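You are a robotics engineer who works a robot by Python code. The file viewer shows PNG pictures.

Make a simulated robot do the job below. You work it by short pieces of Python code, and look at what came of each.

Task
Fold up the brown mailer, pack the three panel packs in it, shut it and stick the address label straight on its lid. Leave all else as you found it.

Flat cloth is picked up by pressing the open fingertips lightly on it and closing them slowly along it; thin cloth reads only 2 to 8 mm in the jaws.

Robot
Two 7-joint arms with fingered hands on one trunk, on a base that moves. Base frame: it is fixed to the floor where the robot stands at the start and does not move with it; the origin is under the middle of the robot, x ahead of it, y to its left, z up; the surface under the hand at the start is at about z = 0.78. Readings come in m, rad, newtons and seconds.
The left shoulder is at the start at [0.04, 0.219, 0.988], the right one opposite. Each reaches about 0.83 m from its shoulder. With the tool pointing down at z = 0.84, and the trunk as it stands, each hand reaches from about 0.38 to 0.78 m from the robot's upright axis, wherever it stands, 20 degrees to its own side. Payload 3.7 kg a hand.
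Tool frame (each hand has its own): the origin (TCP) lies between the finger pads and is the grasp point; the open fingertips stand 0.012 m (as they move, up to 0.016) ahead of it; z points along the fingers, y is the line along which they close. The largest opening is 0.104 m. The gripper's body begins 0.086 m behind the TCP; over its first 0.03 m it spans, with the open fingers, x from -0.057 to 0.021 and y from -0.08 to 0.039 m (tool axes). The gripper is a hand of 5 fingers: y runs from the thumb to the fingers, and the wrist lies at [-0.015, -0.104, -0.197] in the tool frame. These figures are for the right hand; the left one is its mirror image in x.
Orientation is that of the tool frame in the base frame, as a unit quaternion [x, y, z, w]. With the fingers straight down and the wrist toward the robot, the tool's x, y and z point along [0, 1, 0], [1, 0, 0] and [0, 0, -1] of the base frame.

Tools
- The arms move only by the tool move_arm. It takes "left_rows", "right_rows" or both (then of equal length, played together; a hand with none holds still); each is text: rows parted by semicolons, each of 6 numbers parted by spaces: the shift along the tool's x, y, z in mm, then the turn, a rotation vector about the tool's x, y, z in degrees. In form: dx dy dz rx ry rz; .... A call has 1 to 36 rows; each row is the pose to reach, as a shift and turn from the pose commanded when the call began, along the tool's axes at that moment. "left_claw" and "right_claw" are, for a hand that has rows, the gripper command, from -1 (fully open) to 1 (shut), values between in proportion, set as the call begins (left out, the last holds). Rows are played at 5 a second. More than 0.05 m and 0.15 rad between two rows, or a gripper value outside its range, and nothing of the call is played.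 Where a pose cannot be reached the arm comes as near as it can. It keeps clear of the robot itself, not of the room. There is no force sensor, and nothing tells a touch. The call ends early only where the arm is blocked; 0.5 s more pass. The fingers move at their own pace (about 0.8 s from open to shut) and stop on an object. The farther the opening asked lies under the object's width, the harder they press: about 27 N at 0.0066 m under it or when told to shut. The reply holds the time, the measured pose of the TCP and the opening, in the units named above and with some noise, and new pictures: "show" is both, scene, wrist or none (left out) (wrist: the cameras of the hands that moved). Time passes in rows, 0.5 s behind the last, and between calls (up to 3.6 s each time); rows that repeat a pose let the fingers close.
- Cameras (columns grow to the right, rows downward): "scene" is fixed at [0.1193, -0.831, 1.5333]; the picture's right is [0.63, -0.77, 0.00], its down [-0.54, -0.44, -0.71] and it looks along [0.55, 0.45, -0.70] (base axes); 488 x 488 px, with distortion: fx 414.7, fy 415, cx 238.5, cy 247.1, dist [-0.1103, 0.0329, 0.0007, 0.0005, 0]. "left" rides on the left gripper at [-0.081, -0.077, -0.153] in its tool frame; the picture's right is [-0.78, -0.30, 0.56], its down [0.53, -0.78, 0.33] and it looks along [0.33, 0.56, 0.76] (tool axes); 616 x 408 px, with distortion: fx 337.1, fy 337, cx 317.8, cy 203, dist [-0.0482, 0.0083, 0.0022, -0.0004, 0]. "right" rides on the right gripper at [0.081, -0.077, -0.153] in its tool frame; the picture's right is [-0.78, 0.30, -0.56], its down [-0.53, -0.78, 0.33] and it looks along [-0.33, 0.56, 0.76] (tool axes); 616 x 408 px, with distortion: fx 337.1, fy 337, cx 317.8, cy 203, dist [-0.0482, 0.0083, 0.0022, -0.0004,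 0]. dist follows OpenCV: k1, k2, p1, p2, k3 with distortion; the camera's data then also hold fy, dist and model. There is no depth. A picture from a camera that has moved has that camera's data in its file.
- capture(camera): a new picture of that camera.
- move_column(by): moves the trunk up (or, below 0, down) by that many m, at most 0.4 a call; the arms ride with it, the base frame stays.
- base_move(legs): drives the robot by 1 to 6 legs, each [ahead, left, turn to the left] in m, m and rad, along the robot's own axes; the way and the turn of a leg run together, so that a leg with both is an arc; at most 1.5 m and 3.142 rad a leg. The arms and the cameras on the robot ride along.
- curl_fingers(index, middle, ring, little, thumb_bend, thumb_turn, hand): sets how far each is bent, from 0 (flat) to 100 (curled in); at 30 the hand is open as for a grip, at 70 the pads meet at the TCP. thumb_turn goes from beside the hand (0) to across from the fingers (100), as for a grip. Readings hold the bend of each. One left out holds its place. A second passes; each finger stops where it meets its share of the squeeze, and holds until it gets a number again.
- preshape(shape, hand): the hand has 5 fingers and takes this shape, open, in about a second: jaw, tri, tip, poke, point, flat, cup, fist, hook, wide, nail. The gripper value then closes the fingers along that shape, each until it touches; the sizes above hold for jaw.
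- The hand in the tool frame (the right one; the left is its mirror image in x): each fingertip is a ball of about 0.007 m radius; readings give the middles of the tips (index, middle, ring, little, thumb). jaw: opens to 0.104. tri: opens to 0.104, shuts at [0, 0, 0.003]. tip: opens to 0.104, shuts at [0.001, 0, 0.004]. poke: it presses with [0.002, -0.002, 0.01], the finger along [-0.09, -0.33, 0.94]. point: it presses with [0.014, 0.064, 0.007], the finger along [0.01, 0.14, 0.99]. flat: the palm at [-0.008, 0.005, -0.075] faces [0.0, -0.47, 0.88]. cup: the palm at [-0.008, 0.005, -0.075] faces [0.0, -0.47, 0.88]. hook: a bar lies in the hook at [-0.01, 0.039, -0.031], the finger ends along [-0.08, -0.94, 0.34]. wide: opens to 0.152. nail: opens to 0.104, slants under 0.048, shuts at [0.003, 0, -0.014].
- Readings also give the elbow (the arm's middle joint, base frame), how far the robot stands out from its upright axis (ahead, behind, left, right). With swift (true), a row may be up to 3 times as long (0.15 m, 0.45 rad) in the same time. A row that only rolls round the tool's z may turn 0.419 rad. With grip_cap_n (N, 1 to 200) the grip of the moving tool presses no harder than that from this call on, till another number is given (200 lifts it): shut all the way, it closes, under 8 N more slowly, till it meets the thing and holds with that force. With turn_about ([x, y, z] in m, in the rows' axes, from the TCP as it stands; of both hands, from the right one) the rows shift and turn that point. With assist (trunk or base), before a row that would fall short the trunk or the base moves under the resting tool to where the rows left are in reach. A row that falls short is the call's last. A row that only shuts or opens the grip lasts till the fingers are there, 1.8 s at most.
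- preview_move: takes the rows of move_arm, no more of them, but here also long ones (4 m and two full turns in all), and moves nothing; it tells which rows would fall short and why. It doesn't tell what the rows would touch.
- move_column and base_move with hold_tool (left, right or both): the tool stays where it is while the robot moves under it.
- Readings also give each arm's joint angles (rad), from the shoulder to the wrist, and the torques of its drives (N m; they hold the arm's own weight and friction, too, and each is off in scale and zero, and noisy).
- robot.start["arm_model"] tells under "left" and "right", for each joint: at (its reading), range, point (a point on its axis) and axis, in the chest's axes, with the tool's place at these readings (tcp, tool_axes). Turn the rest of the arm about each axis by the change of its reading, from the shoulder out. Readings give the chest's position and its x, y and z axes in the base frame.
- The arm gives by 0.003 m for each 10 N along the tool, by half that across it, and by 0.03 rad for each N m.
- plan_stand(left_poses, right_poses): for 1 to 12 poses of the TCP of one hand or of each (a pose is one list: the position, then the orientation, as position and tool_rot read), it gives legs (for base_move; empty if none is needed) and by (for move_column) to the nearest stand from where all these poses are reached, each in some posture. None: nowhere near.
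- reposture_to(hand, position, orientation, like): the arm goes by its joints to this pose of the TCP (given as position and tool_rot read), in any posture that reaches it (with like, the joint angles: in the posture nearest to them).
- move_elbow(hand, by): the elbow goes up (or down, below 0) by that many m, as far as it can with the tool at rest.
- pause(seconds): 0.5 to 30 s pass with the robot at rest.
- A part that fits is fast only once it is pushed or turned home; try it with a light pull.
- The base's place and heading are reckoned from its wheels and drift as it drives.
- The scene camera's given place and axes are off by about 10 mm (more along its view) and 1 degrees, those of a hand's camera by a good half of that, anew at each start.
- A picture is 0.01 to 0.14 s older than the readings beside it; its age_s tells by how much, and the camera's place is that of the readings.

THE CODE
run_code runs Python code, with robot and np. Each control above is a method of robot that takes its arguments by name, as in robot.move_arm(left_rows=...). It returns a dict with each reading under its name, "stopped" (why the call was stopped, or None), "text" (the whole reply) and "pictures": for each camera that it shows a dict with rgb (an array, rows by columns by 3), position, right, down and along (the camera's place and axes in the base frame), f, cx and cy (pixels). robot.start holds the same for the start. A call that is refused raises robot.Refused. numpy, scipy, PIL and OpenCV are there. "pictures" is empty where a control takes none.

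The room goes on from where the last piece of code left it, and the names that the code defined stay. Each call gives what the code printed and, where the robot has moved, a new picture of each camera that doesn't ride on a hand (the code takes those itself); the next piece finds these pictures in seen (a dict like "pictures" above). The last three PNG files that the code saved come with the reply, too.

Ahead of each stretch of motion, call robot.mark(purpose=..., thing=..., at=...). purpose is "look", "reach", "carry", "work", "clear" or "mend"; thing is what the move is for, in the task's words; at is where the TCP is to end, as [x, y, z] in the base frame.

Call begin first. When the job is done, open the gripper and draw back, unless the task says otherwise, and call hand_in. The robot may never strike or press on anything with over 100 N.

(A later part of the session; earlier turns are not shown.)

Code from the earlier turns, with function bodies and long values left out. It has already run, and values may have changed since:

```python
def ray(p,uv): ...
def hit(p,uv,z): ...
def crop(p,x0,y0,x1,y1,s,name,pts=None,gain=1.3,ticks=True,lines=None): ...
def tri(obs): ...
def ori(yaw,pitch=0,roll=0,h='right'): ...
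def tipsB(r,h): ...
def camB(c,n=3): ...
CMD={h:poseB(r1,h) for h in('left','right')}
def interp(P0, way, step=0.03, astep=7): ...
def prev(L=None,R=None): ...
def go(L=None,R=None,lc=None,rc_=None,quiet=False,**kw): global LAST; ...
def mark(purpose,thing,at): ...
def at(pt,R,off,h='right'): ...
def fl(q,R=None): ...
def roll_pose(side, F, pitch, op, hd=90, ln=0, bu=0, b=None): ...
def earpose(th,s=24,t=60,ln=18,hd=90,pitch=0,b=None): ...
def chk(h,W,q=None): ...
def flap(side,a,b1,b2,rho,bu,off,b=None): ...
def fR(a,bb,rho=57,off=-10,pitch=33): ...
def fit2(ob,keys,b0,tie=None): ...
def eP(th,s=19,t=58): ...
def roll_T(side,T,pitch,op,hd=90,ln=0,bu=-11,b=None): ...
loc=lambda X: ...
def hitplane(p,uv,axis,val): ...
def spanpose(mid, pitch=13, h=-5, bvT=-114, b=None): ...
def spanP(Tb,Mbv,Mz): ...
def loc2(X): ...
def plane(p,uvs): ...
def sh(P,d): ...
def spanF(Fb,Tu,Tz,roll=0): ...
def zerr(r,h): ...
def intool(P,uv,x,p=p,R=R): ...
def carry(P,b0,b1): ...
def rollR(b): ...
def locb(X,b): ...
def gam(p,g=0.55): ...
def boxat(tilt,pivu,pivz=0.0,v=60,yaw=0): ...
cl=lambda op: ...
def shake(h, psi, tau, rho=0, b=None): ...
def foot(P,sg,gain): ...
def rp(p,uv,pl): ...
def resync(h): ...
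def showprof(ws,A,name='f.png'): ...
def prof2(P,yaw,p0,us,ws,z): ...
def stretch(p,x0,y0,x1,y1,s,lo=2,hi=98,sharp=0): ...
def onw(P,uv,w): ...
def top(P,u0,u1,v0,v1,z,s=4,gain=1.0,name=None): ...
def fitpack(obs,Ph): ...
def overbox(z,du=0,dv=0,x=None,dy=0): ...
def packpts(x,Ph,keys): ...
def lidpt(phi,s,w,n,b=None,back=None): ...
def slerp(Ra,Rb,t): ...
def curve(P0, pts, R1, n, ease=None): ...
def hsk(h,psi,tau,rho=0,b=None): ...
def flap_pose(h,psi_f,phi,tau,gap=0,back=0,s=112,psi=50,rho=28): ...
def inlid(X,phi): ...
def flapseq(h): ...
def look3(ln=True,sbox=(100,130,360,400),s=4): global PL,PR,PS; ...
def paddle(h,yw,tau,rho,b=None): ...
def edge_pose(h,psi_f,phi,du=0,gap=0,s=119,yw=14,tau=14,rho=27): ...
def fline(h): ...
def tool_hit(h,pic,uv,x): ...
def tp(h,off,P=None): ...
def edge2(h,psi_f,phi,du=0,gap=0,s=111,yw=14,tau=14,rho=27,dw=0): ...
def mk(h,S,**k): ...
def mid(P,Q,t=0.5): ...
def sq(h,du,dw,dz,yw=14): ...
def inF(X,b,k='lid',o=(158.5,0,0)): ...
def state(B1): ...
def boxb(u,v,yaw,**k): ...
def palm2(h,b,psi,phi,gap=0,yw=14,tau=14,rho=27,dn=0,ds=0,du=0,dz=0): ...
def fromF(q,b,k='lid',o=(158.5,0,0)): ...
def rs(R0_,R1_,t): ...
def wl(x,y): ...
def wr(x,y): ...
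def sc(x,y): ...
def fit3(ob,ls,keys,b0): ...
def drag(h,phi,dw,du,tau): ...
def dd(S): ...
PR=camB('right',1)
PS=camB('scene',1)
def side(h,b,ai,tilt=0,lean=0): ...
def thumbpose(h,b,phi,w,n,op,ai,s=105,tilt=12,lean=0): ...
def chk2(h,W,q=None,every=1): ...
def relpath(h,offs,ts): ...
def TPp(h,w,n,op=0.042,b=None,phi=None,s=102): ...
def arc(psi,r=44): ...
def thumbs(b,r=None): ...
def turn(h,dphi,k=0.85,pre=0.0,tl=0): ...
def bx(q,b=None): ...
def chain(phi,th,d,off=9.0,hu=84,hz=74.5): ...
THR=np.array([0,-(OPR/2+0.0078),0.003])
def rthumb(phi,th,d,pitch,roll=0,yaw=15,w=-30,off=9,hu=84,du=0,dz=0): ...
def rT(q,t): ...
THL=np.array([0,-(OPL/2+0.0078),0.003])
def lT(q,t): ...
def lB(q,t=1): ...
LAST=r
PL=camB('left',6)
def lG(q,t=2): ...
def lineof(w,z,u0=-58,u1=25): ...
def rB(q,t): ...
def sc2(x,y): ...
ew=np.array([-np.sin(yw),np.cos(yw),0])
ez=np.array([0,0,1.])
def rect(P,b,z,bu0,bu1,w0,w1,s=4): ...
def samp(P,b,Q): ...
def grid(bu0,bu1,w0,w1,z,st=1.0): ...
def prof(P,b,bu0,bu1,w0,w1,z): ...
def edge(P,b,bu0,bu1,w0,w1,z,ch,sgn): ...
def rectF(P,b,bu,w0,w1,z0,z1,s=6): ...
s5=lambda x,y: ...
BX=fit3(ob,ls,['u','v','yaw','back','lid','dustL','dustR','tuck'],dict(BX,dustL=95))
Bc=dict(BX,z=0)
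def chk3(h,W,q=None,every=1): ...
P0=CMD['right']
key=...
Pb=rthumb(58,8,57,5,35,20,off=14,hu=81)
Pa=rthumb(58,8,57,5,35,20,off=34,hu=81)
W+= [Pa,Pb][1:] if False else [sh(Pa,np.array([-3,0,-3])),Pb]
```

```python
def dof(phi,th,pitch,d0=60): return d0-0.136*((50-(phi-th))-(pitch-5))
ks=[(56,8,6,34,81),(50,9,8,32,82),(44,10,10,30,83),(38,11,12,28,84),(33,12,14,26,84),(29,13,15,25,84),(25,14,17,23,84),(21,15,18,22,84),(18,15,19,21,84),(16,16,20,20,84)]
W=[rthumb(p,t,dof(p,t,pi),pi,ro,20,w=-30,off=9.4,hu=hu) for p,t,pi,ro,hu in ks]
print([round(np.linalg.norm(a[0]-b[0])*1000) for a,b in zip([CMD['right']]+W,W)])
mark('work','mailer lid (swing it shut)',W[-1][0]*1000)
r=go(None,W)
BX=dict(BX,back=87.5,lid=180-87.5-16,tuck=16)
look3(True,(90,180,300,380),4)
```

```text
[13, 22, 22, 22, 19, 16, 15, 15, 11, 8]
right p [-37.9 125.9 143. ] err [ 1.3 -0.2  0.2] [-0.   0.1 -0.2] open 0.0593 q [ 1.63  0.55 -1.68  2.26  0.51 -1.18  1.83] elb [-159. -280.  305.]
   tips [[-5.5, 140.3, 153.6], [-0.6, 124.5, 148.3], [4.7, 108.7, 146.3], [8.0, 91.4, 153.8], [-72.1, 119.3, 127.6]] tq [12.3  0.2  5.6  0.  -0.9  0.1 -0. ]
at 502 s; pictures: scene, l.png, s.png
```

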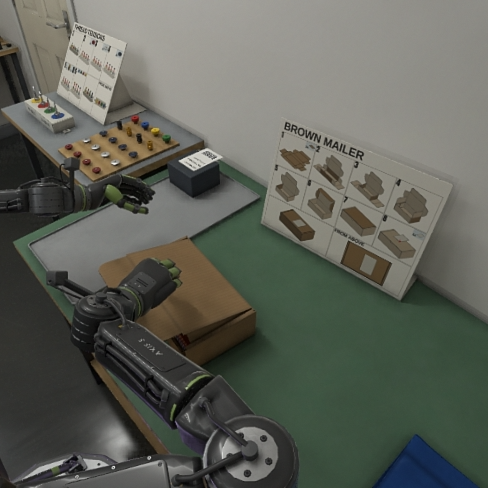

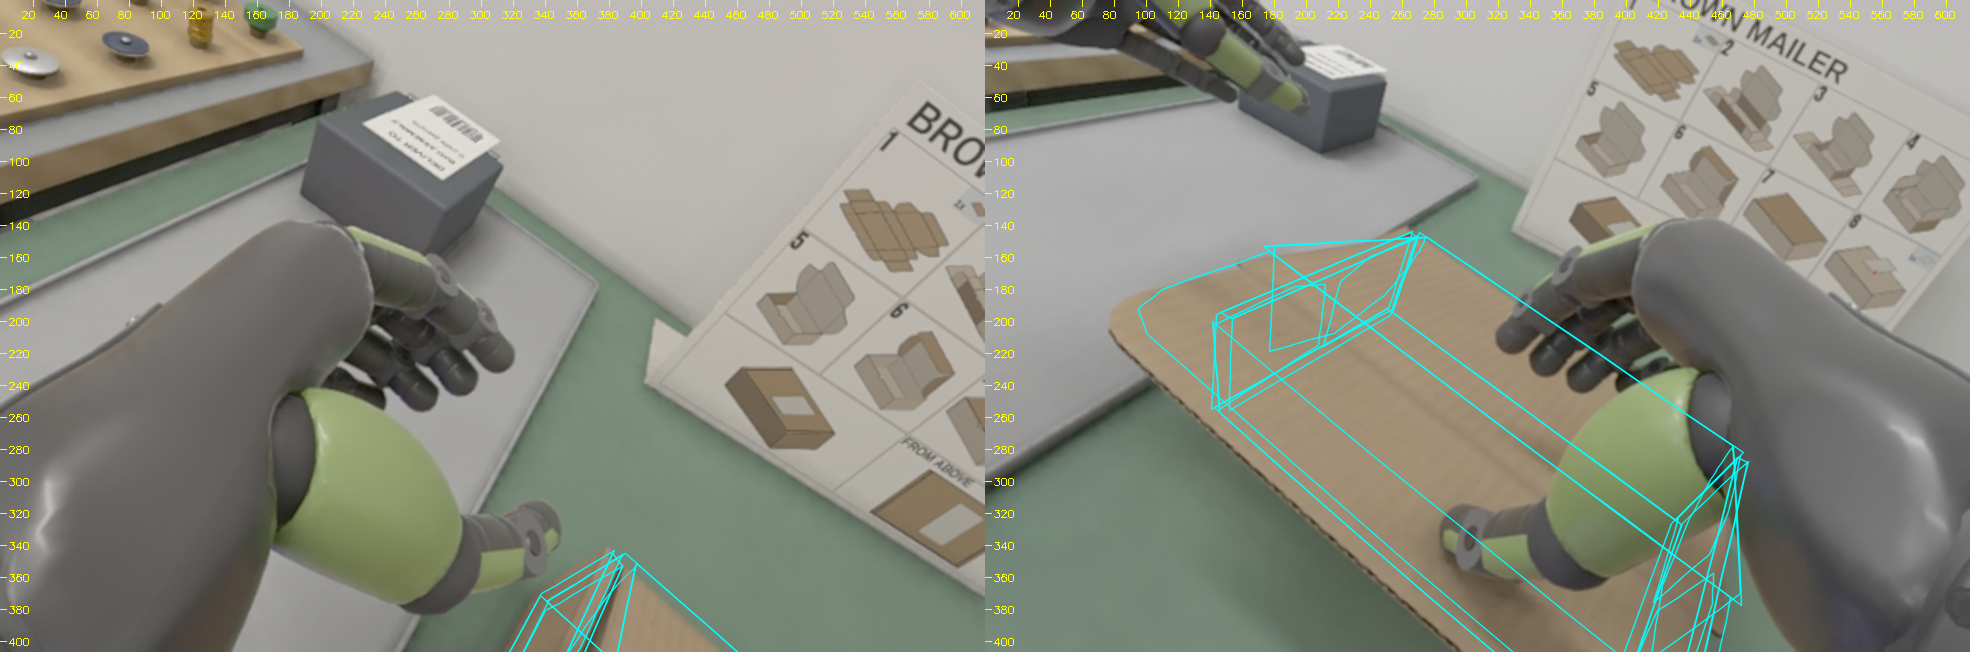

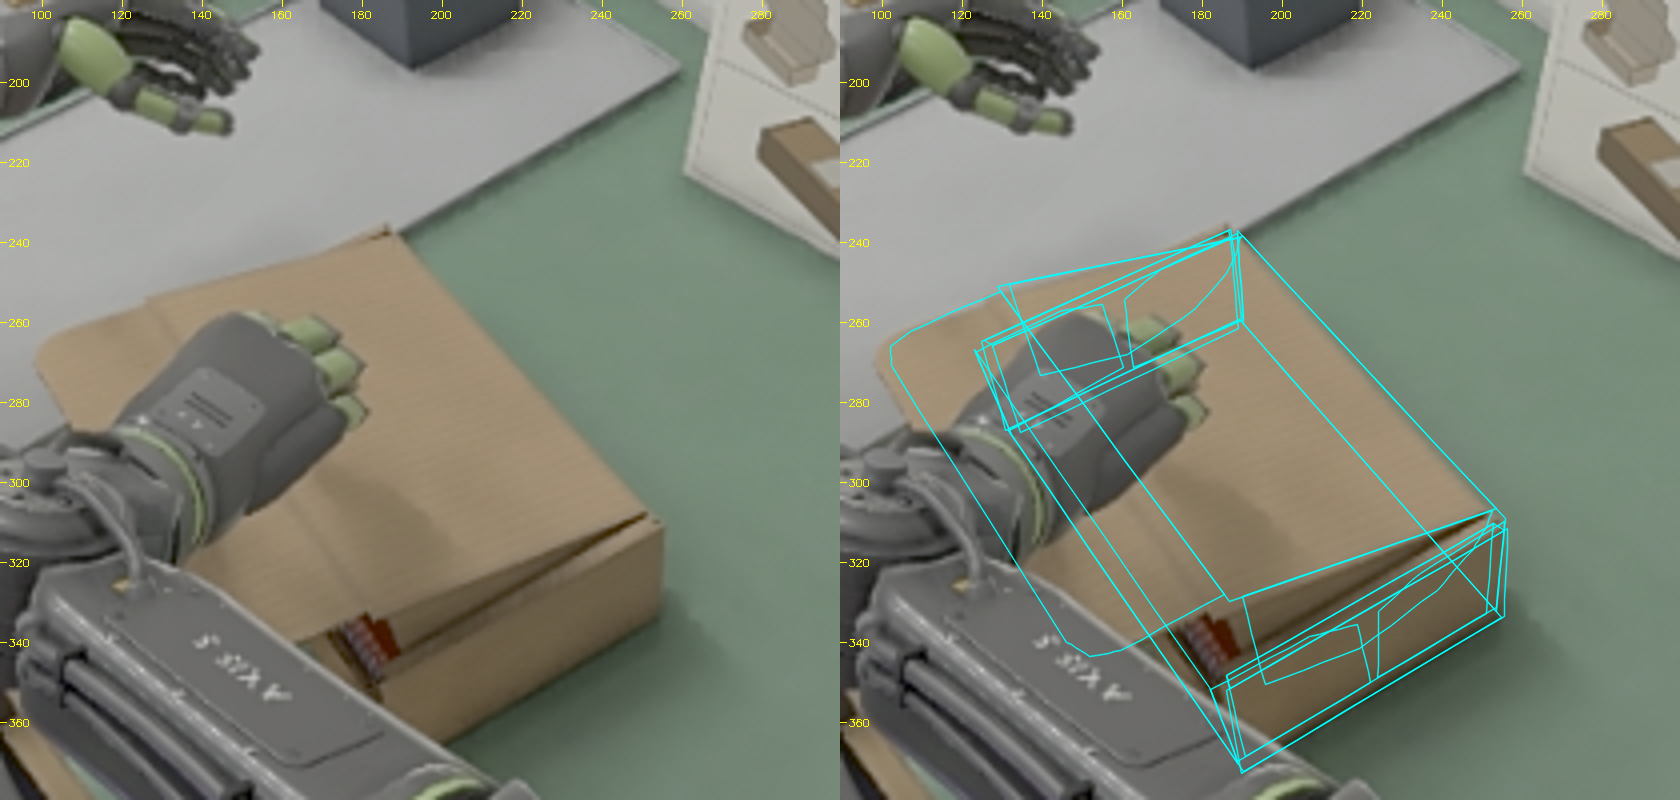

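```python
s4=lambda x,y:np.array([90+x/4,180+y/4])
ob=[(PS,'lid',(317,126.5,0),s4(146,299)),(PS,'lid',(158.5,-126.5,0),s4(646,513)),(PS,'dustR',(310,-126.5,0),s4(367,615)),(PS,'base',(80.5,-140.5,0),s4(661,619)),
    (PS,'outR',(78,-219,0),s4(663,523)) if False else (PS,'lid',(158.5,126.5,0),s4(392,234)),
    (PR,'lid',(317,126.5,0),wr(1238,264)),(PR,'lid',(158.5,126.5,0),wr(1415,232)),(PL,'lid',(158.5,126.5,0),wl(621,563)),(PR,'tuck',(388,104,0),wr(1110,331)),(PS,'tuck',(388,104,0),s4(36,365))]
ls=[(PR,'tuck',(388,104,0),(388,-104,0),wr(1300,500)),(PR,'tuck',(388,104,0),(388,-104,0),wr(1470,648)),(PS,'tuck',(388,104,0),(388,-104,0),s4(70,425))]
BX=fit3(ob,ls,['u','v','yaw','back','lid','tuck'],BX)
print('phi',180-BX['back']-BX['lid'])
T=tipsB(LAST,'right'); print('thumb in tuck',inF(T[4],BX,'tuck',(317,0,0)).round(1), 'box',locb(T[4],BX).round(1))
look3(True,(90,180,300,380),4)
```

```text
{'u': 58.3, 'v': 139.2, 'yaw': -7.6, 'back': 94.7, 'lid': 73.8, 'tuck': 2.2} res [-1.6, 0.1, -2.5, -1.8, 2.4, -1.3, -0.5, -2.9, -0.9, -0.2, -1.4, 0.0, 0.4, 1.6, 1.1, 0.0, 1.8, 0.0, -1.4, -0.7, 0.7, -1.1, -0.2]
phi 11.544098492929677
thumb in tuck [ 48.4 -37.1 -13.5] box [-126.7  -37.1  130.6]
at 502 s; pictures: l.png, s.png
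```

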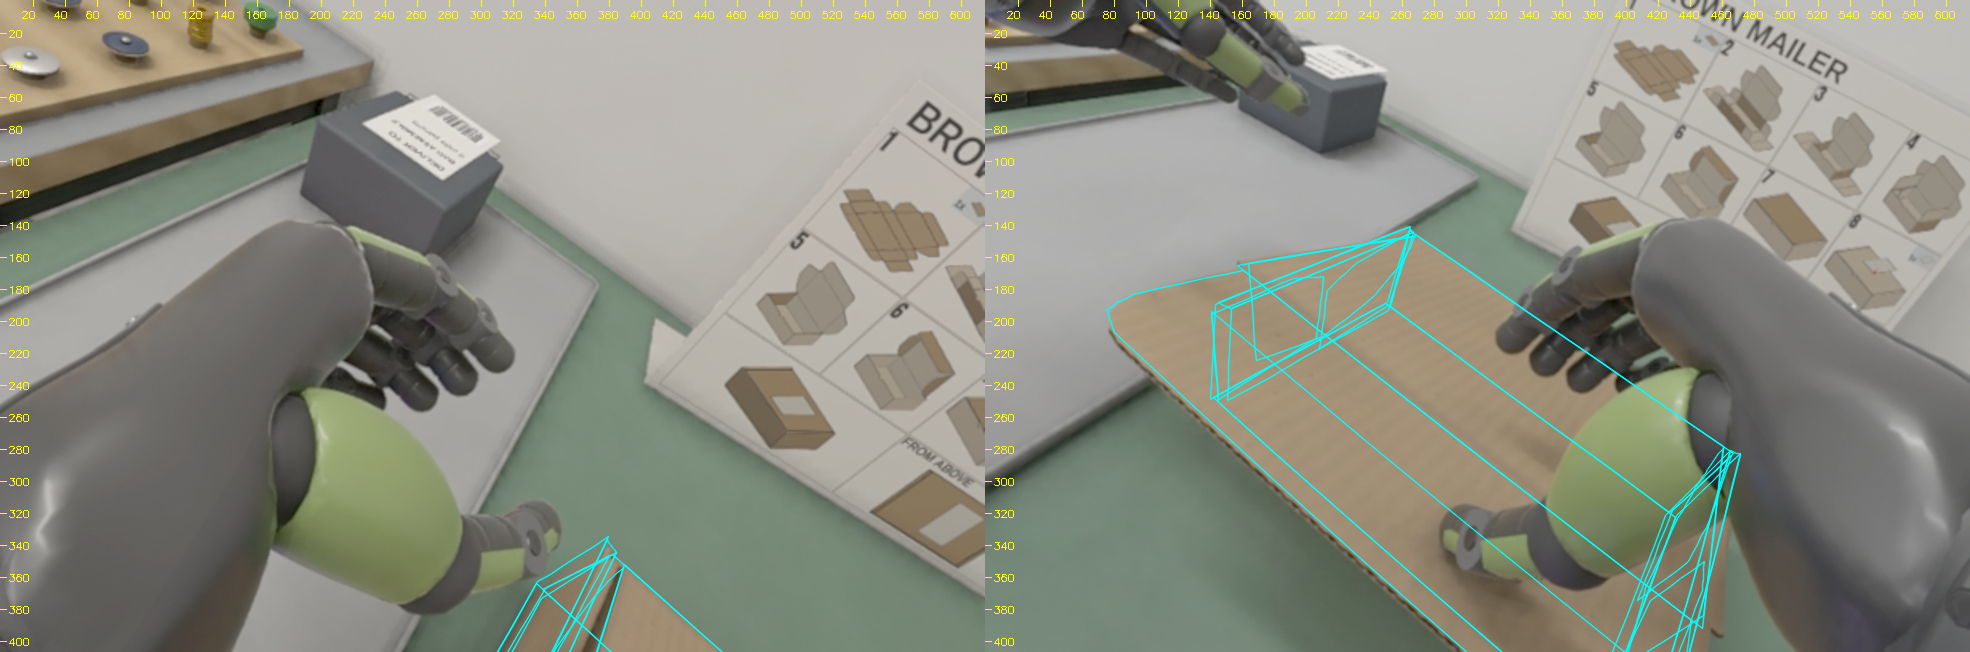

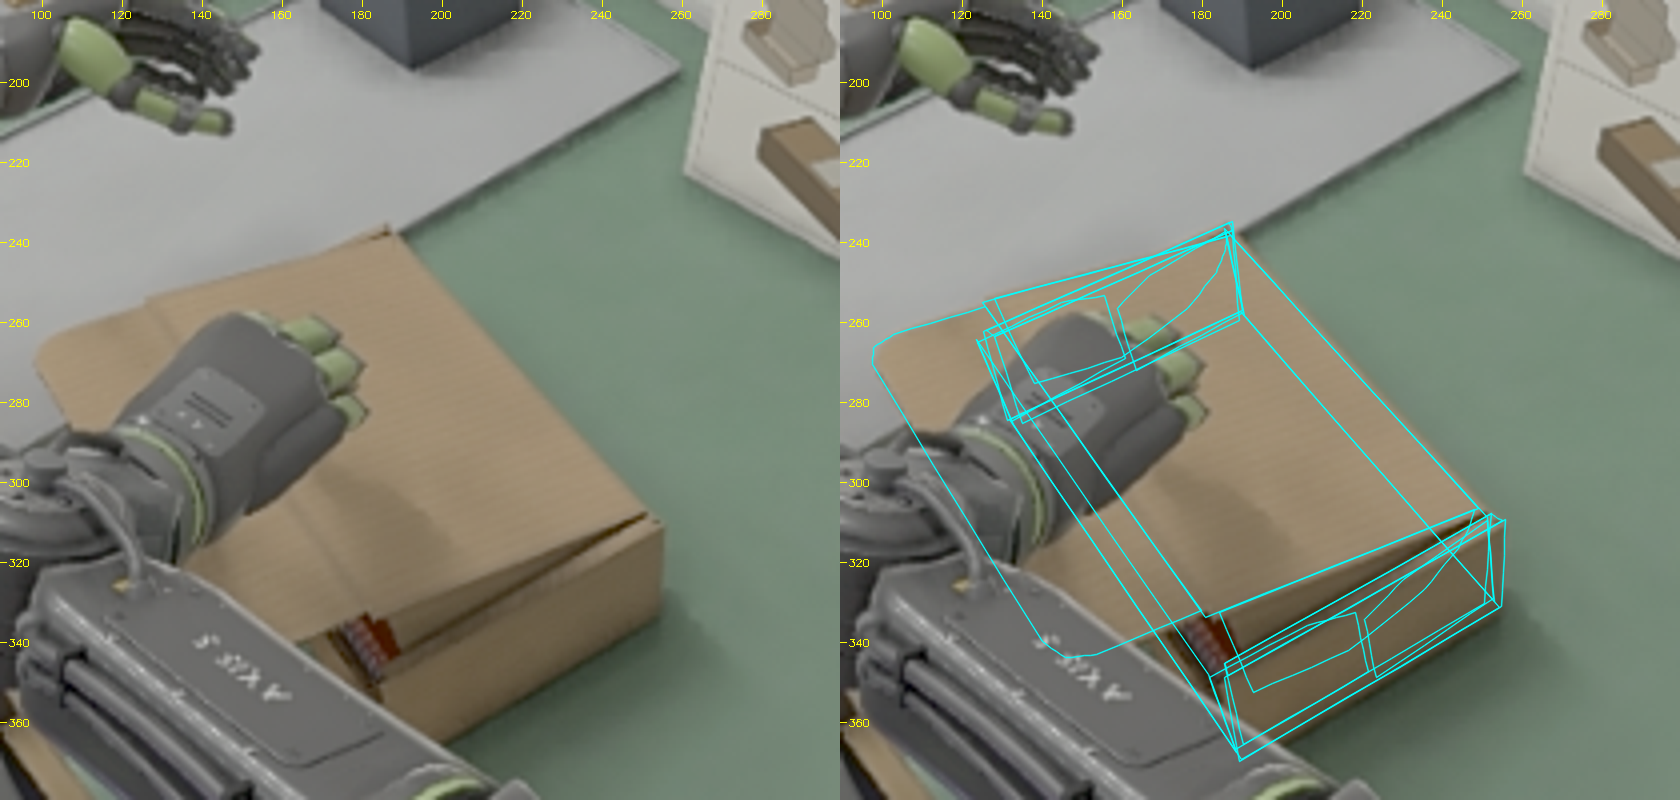

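```python
PS=camB('scene',8); PR=camB('right',4)
crop(PS,90,220,270,380,8,'a.png',gain=1.4)
crop(PR,60,120,480,408,4,'b.png',gain=1.2)
print(BX['z'], Bc)
```

```text
-3.0 {'u': np.float64(54.154929038941155), 'v': np.float64(133.68993085856178), 'yaw': np.float64(-7.3332480684005805), 'z': 0, 'tilt': 0, 'roll': 0, 'front': 84.5, 'back': np.float64(90.43612611727478), 'lid': np.float64(31.399729733210545), 'tuck': np.float64(7.7949140237654575), 'feL': 90, 'beL': 90, 'outL': 90, 'topL': 90, 'inL': 90, 'dustL': np.float64(92.22029008629738), 'feR': np.float64(86.8999028249488), 'beR': np.float64(88.70641252431078), 'outR': 90, 'topR': 90, 'inR': 90, 'dustR': np.float64(87.79040881748523)}
at 502 s; pictures: a.png, b.png
```

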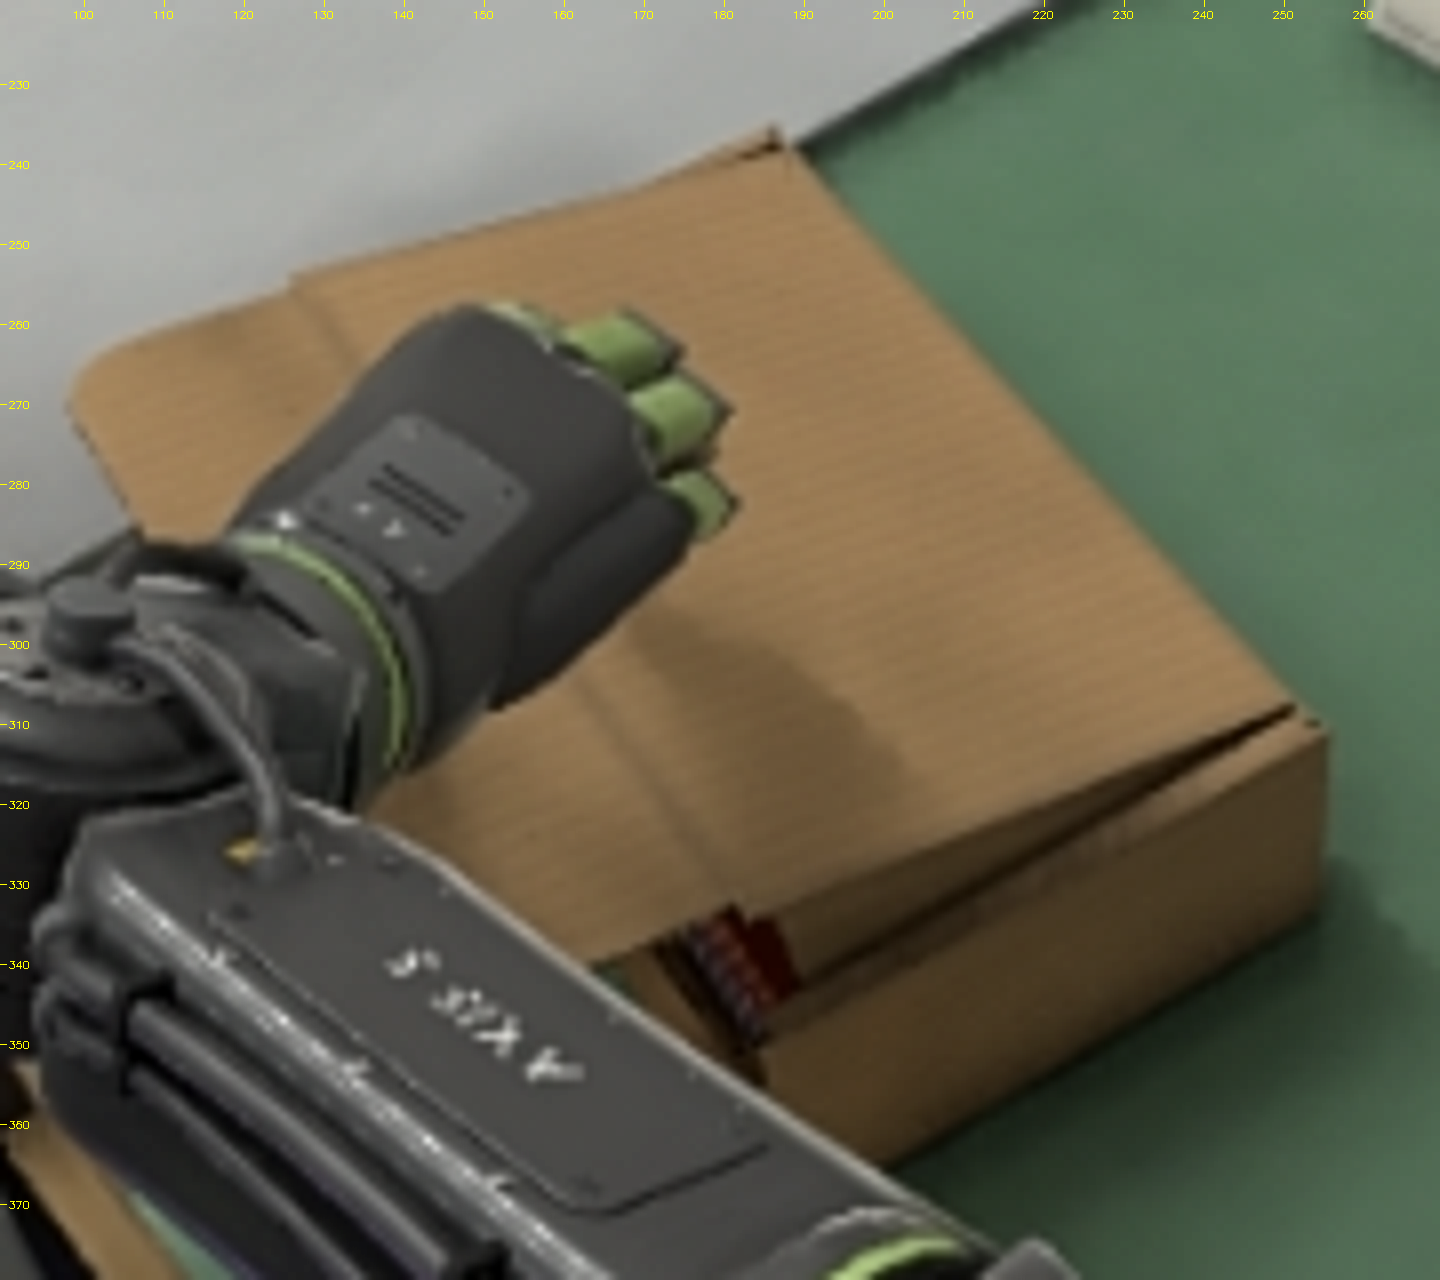

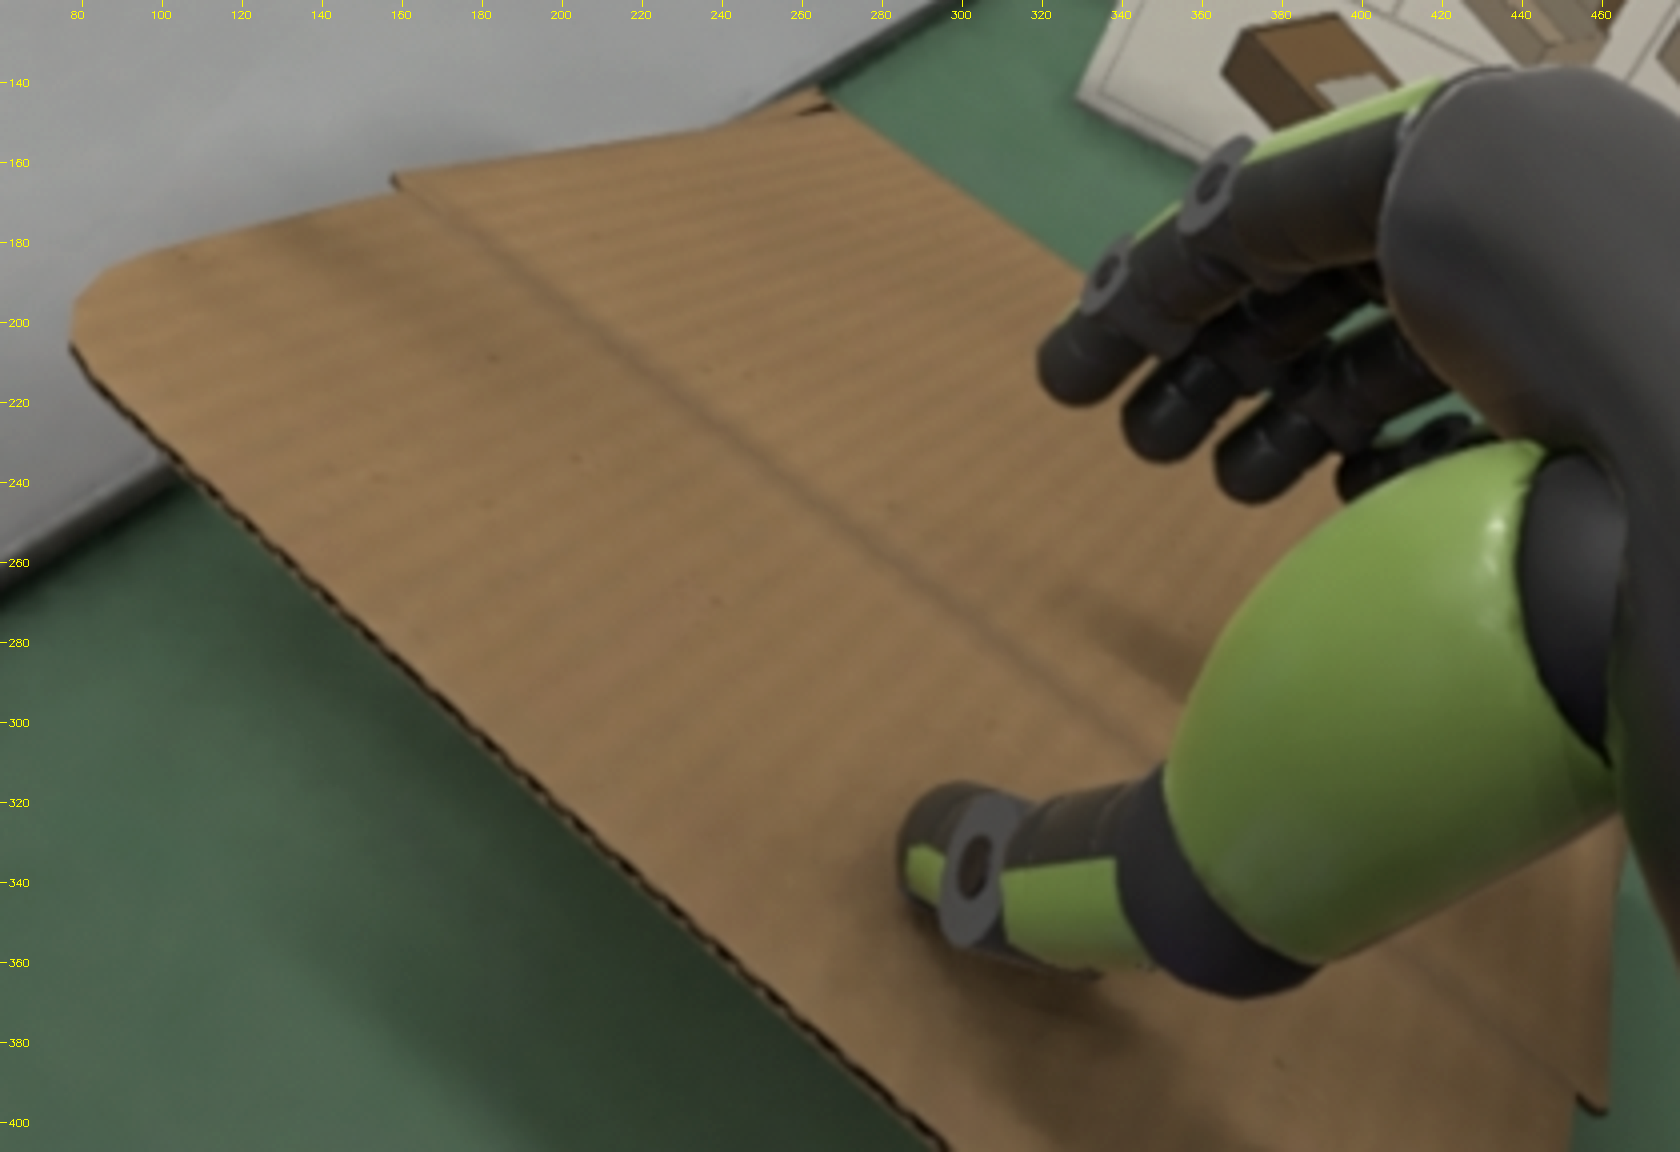

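```python
a8=lambda x,y:np.array([90+x/8,220+y/8]); b4=lambda x,y:np.array([60+x/4,120+y/4])
pts={'lidFL':[(PS,a8(289,275)),(PR,b4(393,173))],'lidFR':[(PS,a8(748,922)),(PR,b4(1607,1108))],'notchR':[(PS,a8(734,905)),(PR,b4(1578,1092))],
     'tipL':[(PS,a8(68,409)),(PR,b4(71,341))],'wallBL':[(PS,a8(775,125)),(PR,b4(820,86)),(PL,wl(609,548))],'lidBL':[(PS,a8(790,146)),(PR,b4(836,106)),(PL,wl(621,564))]}
for k,o in pts.items():
    X,res=tri(o); print(k,locb(X,Bc).round(1),res)
T=tipsB(LAST,'right'); print('thumb',locb(T[4],Bc).round(1)); print([locb(t,Bc).round(0) for t in T[:4]])
for nm,uv,z in (('lidBR',a8(1296,702),76.5),('wallBR',a8(1329,730),76.5),('botBR',a8(1322,910),-3.5),('frontR',a8(768,1085),76.5)):
    print(nm,locb(hit(PS,[uv],z/1000)[0],Bc).round(1))
```

```text
lidFL [-73.8 135.  105.1] [array([-0.1, -0.2]), array([0.1, 0.5])]
lidFR [ -76.9 -127.6  109.2] [array([-0.,  0.]), array([ 0. , -0.2])]
notchR [ -77.8 -122.5  109.9] [array([-0.2,  0.3]), array([ 0.1, -1.1])]
tipL [-144.7  117.3  111.2] [array([-0.2, -0.7]), array([0.6, 2.3])]
wallBL [ 81.7 141.4  74.3] [array([-0.4,  0.2]), array([-0. ,  0.7]), array([ 1. , -1.6])]
lidBL [ 80.6 132.3  72.8] [array([-0.8,  0.2]), array([0.8, 0.9]), array([ 0.5, -2.2])]
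thumb [-123.4  -30.4  127.6]
[array([-60.,  -1., 154.]), array([-53., -16., 148.]), array([-46., -31., 146.]), array([-40., -48., 154.])]
lidBR [  79.  -128.2   76.5]
wallBR [  80.5 -140.1   76.5]
botBR [  81.5 -139.2   -3.5]
frontR [ -86.9 -147.9   76.5]
at 502 s; pictures: none, as the robot has not moved
```

```python
def onplane(P,uv,X0,n):
    d=ray(P,[uv])[0]; t=((X0-P['position'])@n)/(d@n); return P['position']+t*d
yw=np.radians(Bc['yaw']); eu=np.array([np.cos(yw),np.sin(yw),0]); ew=np.array([-np.sin(yw),np.cos(yw),0])
for a in (4,8,12):
  for off in (7.5,11):
    n=np.sin(np.radians(a))*eu+np.cos(np.radians(a))*ez; X0=T[4]-n*off/1000
    o=[locb(onplane(PR,uv,X0,n),Bc).round(0).tolist() for uv in (b4(402,193),b4(1578,1092),b4(71,341),b4(500,740),b4(950,1148))]
    o2=[locb(onplane(PS,uv,X0,n),Bc).round(0).tolist() for uv in (a8(292,292),a8(734,905),a8(68,409))]
    print(a,off,o,o2)
```

```text
4 7.5 [[-87.0, 118.0, 118.0], [-85.0, -119.0, 117.0], [-149.0, 109.0, 122.0], [-150.0, 21.0, 122.0], [-151.0, -50.0, 122.0]] [[-79.0, 115.0, 117.0], [-79.0, -127.0, 117.0], [-147.0, 104.0, 122.0]]
4 11 [[-84.0, 121.0, 114.0], [-82.0, -121.0, 114.0], [-147.0, 112.0, 118.0], [-148.0, 23.0, 118.0], [-149.0, -50.0, 118.0]] [[-78.0, 119.0, 113.0], [-78.0, -124.0, 113.0], [-146.0, 108.0, 118.0]]
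8 7.5 [[-84.0, 120.0, 115.0], [-82.0, -120.0, 114.0], [-150.0, 107.0, 124.0], [-151.0, 21.0, 124.0], [-152.0, -50.0, 124.0]] [[-78.0, 119.0, 114.0], [-78.0, -125.0, 114.0], [-147.0, 103.0, 123.0]]
8 11 [[-81.0, 124.0, 111.0], [-79.0, -122.0, 110.0], [-148.0, 111.0, 120.0], [-149.0, 22.0, 120.0], [-150.0, -50.0, 120.0]] [[-77.0, 123.0, 110.0], [-77.0, -122.0, 110.0], [-147.0, 106.0, 120.0]]
12 7.5 [[-81.0, 124.0, 111.0], [-79.0, -122.0, 111.0], [-151.0, 105.0, 126.0], [-152.0, 20.0, 126.0], [-153.0, -50.0, 126.0]] [[-77.0, 122.0, 110.0], [-77.0, -122.0, 110.0], [-147.0, 101.0, 125.0]]
12 11 [[-77.0, 128.0, 107.0], [-75.0, -124.0, 106.0], [-149.0, 109.0, 122.0], [-150.0, 21.0, 122.0], [-151.0, -50.0, 122.0]] [[-76.0, 126.0, 106.0], [-76.0, -120.0, 106.0], [-147.0, 105.0, 121.0]]
at 502 s; pictures: none, as the robot has not moved
```

```python
def chain2(phi,th,d,off=9.4,hu=79,hz=74.5,Ll=161):
    f=np.radians(phi); a=np.radians(phi-th)
    C=np.array([hu-Ll*np.cos(f),hz+Ll*np.sin(f)]); t=np.array([-np.cos(a),np.sin(a)]); n=np.array([np.sin(a),np.cos(a)])
    return C+d*t+off*n, C, C+71*t
def rth2(phi,th,d,pitch,roll,yaw=20,w=-30,off=9.4,hu=79,du=0,dz=0):
    T,_,_=chain2(phi,th,d,off,hu)
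    return at(bx((T[0]+du,w,T[1]+dz)),ori(Bc['yaw']+yaw,pitch,roll,'right'),THR,'right')
print(chain2(13.4,5,47.5))
RLP=side('left',Bc,80,62)
def lth(bu,w,z): return at(bx((bu,w,z)),RLP,THL,'left')
PL0=CMD['left']; Ph=lth(75,10,100)
Rm=side('left',Bc,52,50)
WL=interp(PL0,[(at(bx((60,140,150)),Rm,THL,'left')[0],Rm,4),(lth(73,35,128)[0],RLP,5),(Ph[0],RLP,2)])
chk2('left',WL)
prev(WL,None)
for P in WL: print(locb(tp('left',THL,P),Bc).round(0),locb(tp('left',(-0.043,0.031,-0.015),P),Bc).round(0),locb(tp('left',(0.081,-0.077,-0.153),P),Bc).round(0))
PRn=CMD['right']
print('R knuckle',locb(tp('right',(0,0.06,-0.06),PRn),Bc).round(0),locb(tp('right',(0,0.055,-0.03),PRn),Bc).round(0))
```

```text
(array([-123.234,  128.05 ]), array([-77.617, 111.811]), array([-147.855,  122.183]))
  [118. 332. 155.] [ 1.05  1.12 -1.07  1.98  0.53 -0.87  2.15] e 0.0000 m 0.54 elb [-293.  587.  222.]
  [131. 315. 154.] [ 1.14  1.04 -1.11  1.9   0.66 -0.92  1.98] e 0.0000 m 0.61 elb [-268.  574.  225.]
  [144. 299. 153.] [ 1.23  0.96 -1.15  1.81  0.76 -0.98  1.82] e 0.0000 m 0.70 elb [-243.  558.  231.]
  [157. 282. 152.] [ 1.3   0.87 -1.18  1.71  0.85 -1.04  1.68] e 0.0000 m 0.81 elb [-219.  539.  239.]
  [158. 258. 148.] [ 1.32  0.82 -1.21  1.67  0.9  -1.02  1.57] e 0.0000 m 0.85 elb [-207.  528.  240.]
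  [159. 234. 144.] [ 1.34  0.76 -1.23  1.62  0.95 -1.01  1.46] e 0.0000 m 0.89 elb [-194.  514.  242.]
  [160. 210. 139.] [ 1.36  0.7  -1.25  1.56  1.01 -1.    1.34] e 0.0000 m 0.95 elb [-182.  499.  244.]
  [161. 186. 135.] [ 1.38  0.64 -1.27  1.5   1.07 -1.    1.22] e 0.0000 m 1.01 elb [-169.  482.  247.]
  [162. 162. 131.] [ 1.4   0.57 -1.28  1.43  1.13 -1.    1.1 ] e 0.0001 m 0.97 elb [-157.  463.  250.]
  [161. 149. 117.] [ 1.38  0.54 -1.3   1.42  1.09 -0.98  1.13] e 0.0000 m 0.94 elb [-154.  455.  243.]
  [161. 137. 103.] [ 1.36  0.51 -1.31  1.41  1.06 -0.97  1.16] e 0.0000 m 0.92 elb [-151.  447.  237.]
 max step 0.19
every row is in reach
left fingertips at the last pose, as now bent (base frame): [[0.643, -0.384, 0.886], [0.644, -0.369, 0.878], [0.647, -0.352, 0.874], [0.65, -0.335, 0.878], [0.583, -0.373, 0.884]]
[ 19. 180. 153.] [ 31. 252. 127.] [-76. 200. 306.]
[ 33. 166. 152.] [ 48. 239. 130.] [-51. 182. 312.]
[ 46. 153. 151.] [ 64. 226. 133.] [-25. 162. 317.]
[ 60. 140. 150.] [ 81. 213. 136.] [  0. 142. 322.]
[ 62. 119. 145.] [ 90. 190. 134.] [  5. 119. 318.]
[ 64.  98. 141.] [ 99. 166. 131.] [ 11.  97. 314.]
[ 67.  77. 136.] [108. 142. 129.] [ 16.  74. 311.]
[ 70.  56. 132.] [117. 117. 126.] [ 22.  52. 307.]
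[ 73.  35. 128.] [126.  91. 124.] [ 27.  29. 304.]
[ 74.  23. 114.] [127.  79. 110.] [ 28.  16. 290.]
[ 75.  10. 100.] [128.  66.  96.] [ 29.   4. 276.]
R knuckle [-50. -26. 216.] [-49. -15. 188.]
at 502 s; pictures: scene
```

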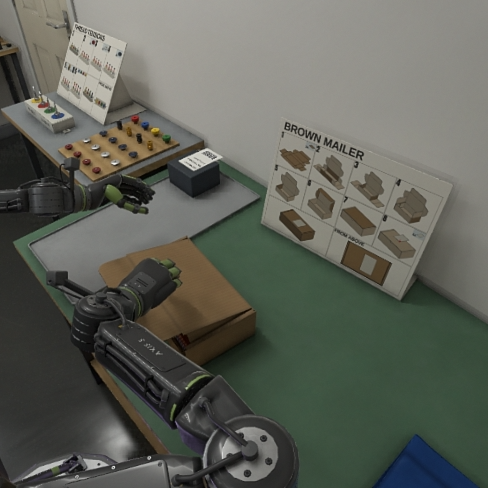

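```python
Ph=lth(75,10,94)
WL=curve(PL0,[at(bx((52,150,150)),Rm,THL,'left')[0]*1000,lth(72,45,128)[0]*1000,Ph[0]*1000],RLP,10)
chk2('left',WL,every=5)
mark('reach','mailer (steady it at the hinge)',Ph[0]*1000)
r=go(WL,None)
BX=dict(Bc,z=-3.0,back=91.5,lid=180-91.5-13.4,tuck=5)
look3(True,(90,180,300,380),4)
```

```text
[163. 243. 151.] [ 1.28  0.84 -1.22  1.69  0.83 -0.86  1.66] e 0.0000 m 0.82 elb [-213.  532.  232.]
  [161. 137.  97.] [ 1.39  0.52 -1.37  1.41  1.07 -0.93  1.18] e 0.0000 m 0.92 elb [-151.  449.  242.]
 max step 0.16
left p [160.3 137.4  94.8] err [-0.2  0.6 -1.8] [ 0.1  0.1 -0. ] open 0.0466 q [ 1.39  0.53 -1.36  1.42  1.08 -0.93  1.18] elb [-154.  449.  242.]
   tips [[191.0, 131.3, 94.0], [190.1, 148.1, 85.8], [189.8, 163.7, 81.7], [191.9, 181.2, 86.2], [129.8, 134.0, 92.0]] tq [16.8  1.9  4.6  1.5 -0.4  0.6 -0.1]
at 504 s; pictures: scene, l.png, s.png
```

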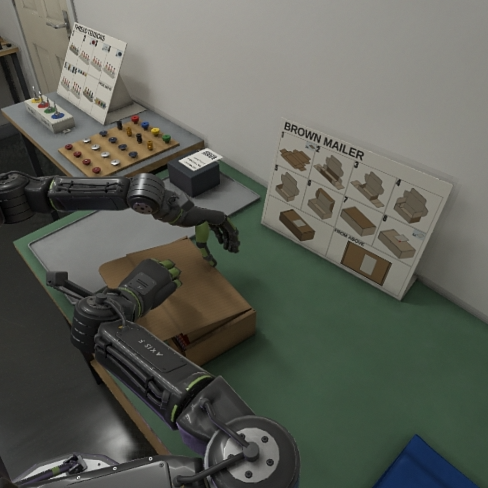

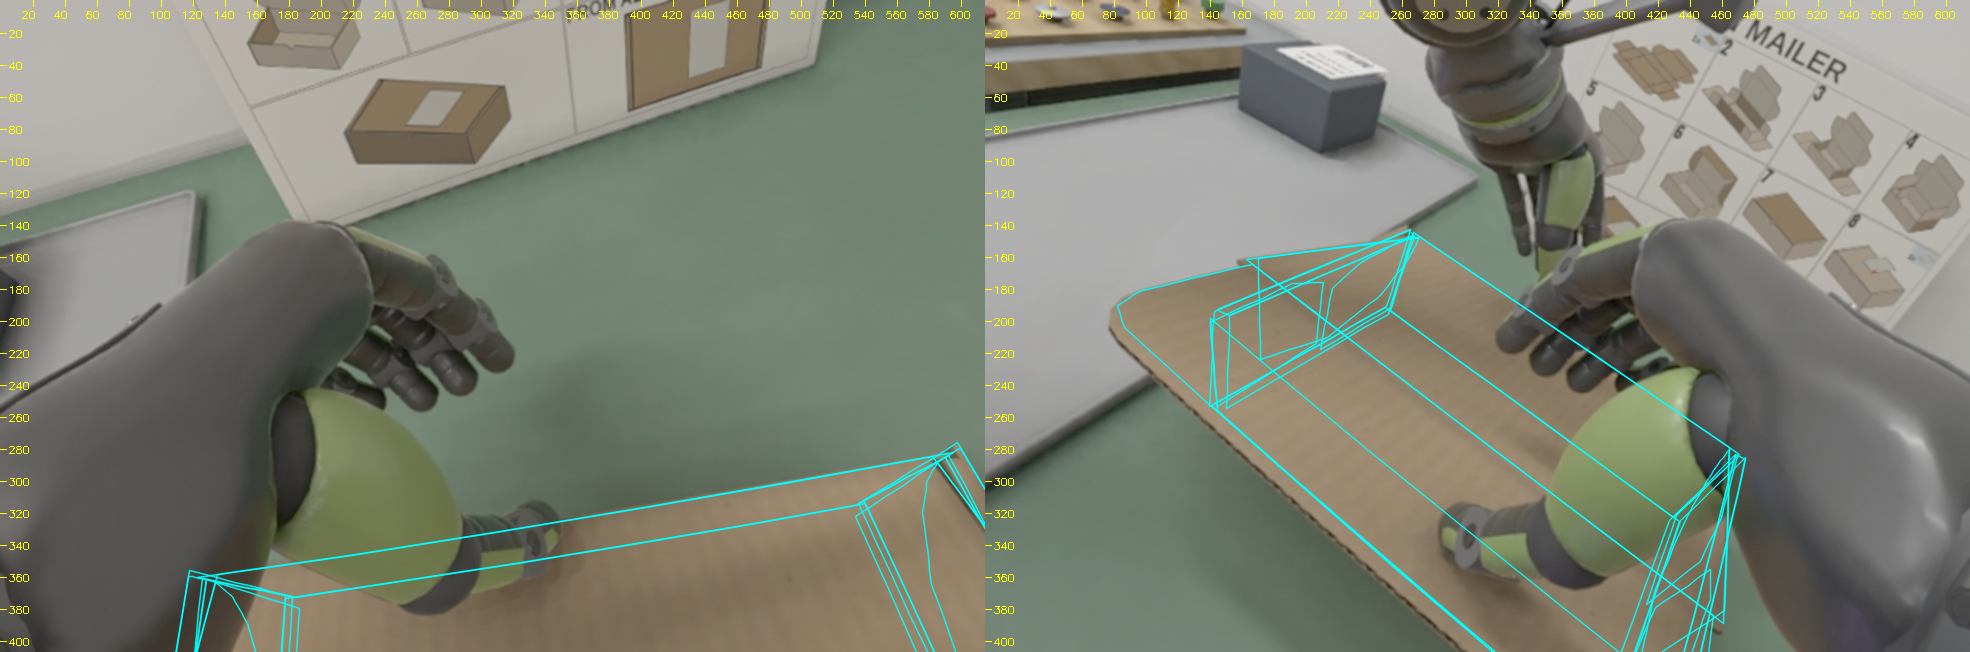

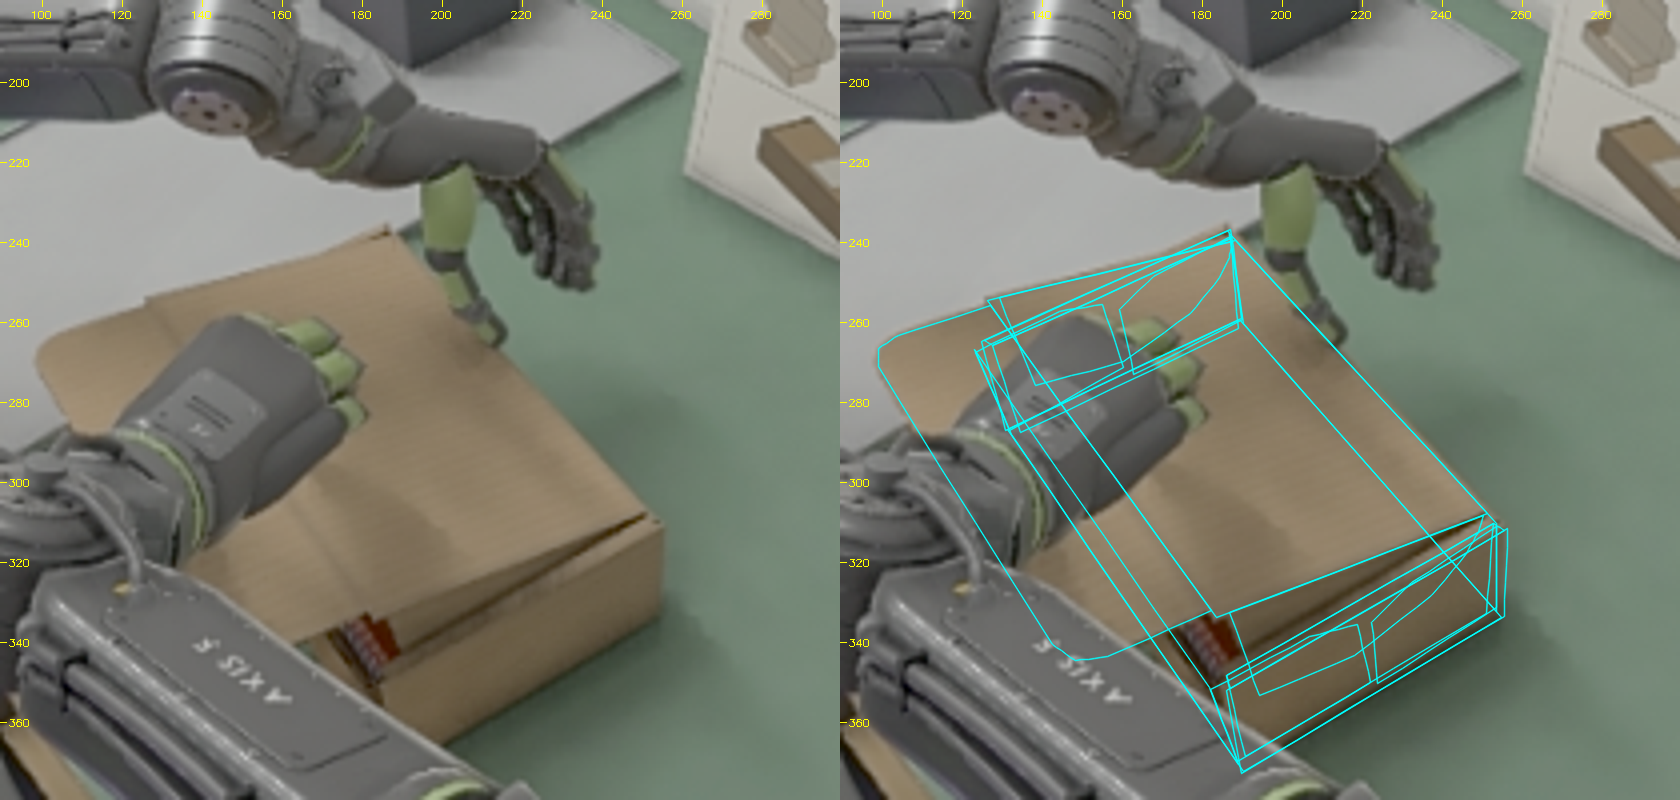

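```python
ks=[(11,5,47.5,21,19),(8,5,48,22,18),(5,6,49,23,17),(2.5,7,52,24,16),(1.3,11,55,25,15),(1.9,20,54.5,26,14),(2.6,30,53.5,28,13),(3.6,40,52.5,29,12),(5,48,52,31,12)]
WR=[rth2(*k) for k in ks]
WL=[lth(74.5,10,88),lth(74,10,83.5),lth(74,10,81.5),lth(74,10,81)]+[lth(74,10,80.5)]*5
print([round(np.linalg.norm(a[0]-b[0])*1000) for a,b in zip([CMD['right']]+WR,WR)])
mark('work','mailer lid (fold its tuck flap)',WR[-1][0]*1000)
r=go(WL,WR)
BX=dict(Bc,z=-3.0,back=91.5,lid=180-91.5-5,tuck=48)
look3(True,(90,180,300,380),4)
print(locb(tipsB(r,'left')[4],Bc),locb(tipsB(r,'right')[4],Bc),chain2(5,48,52)[0])
```

```text
[8, 11, 12, 11, 9, 6, 6, 5, 3]
left p [159.4 137.4  89.6] err [-0.1  0.4  6.5] [-0.3  0.1 -0.1] open 0.0459 q [ 1.39  0.53 -1.39  1.41  1.09 -0.9   1.18] elb [-154.  451.  242.]
   tips [[190.1, 131.2, 88.9], [189.2, 148.0, 80.6], [188.9, 163.6, 76.4], [191.1, 181.1, 80.7], [128.9, 134.0, 86.8]] tq [12.2 -0.5  1.7  1.2 -0.  -0.1 -0.3]
right p [-46.  125.5  86.3] err [-1.  -0.4  4.9] [0.  0.  0.2] open 0.0579 q [ 1.47  0.44 -1.86  2.29  0.06 -1.42  1.91] elb [-146. -249.  255.]
   tips [[-15.8, 139.4, 102.6], [-10.8, 122.9, 99.6], [-6.2, 106.8, 99.9], [-5.7, 90.2, 109.2], [-76.2, 120.4, 65.3]] tq [ 9.7  0.2  2.6 -0.5 -0.1  0.  -0.1]
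[74.097  9.816 86.837] [-127.595  -29.795   65.335] [-125.829   59.943]
at 506 s; pictures: scene, l.png, s.png
```

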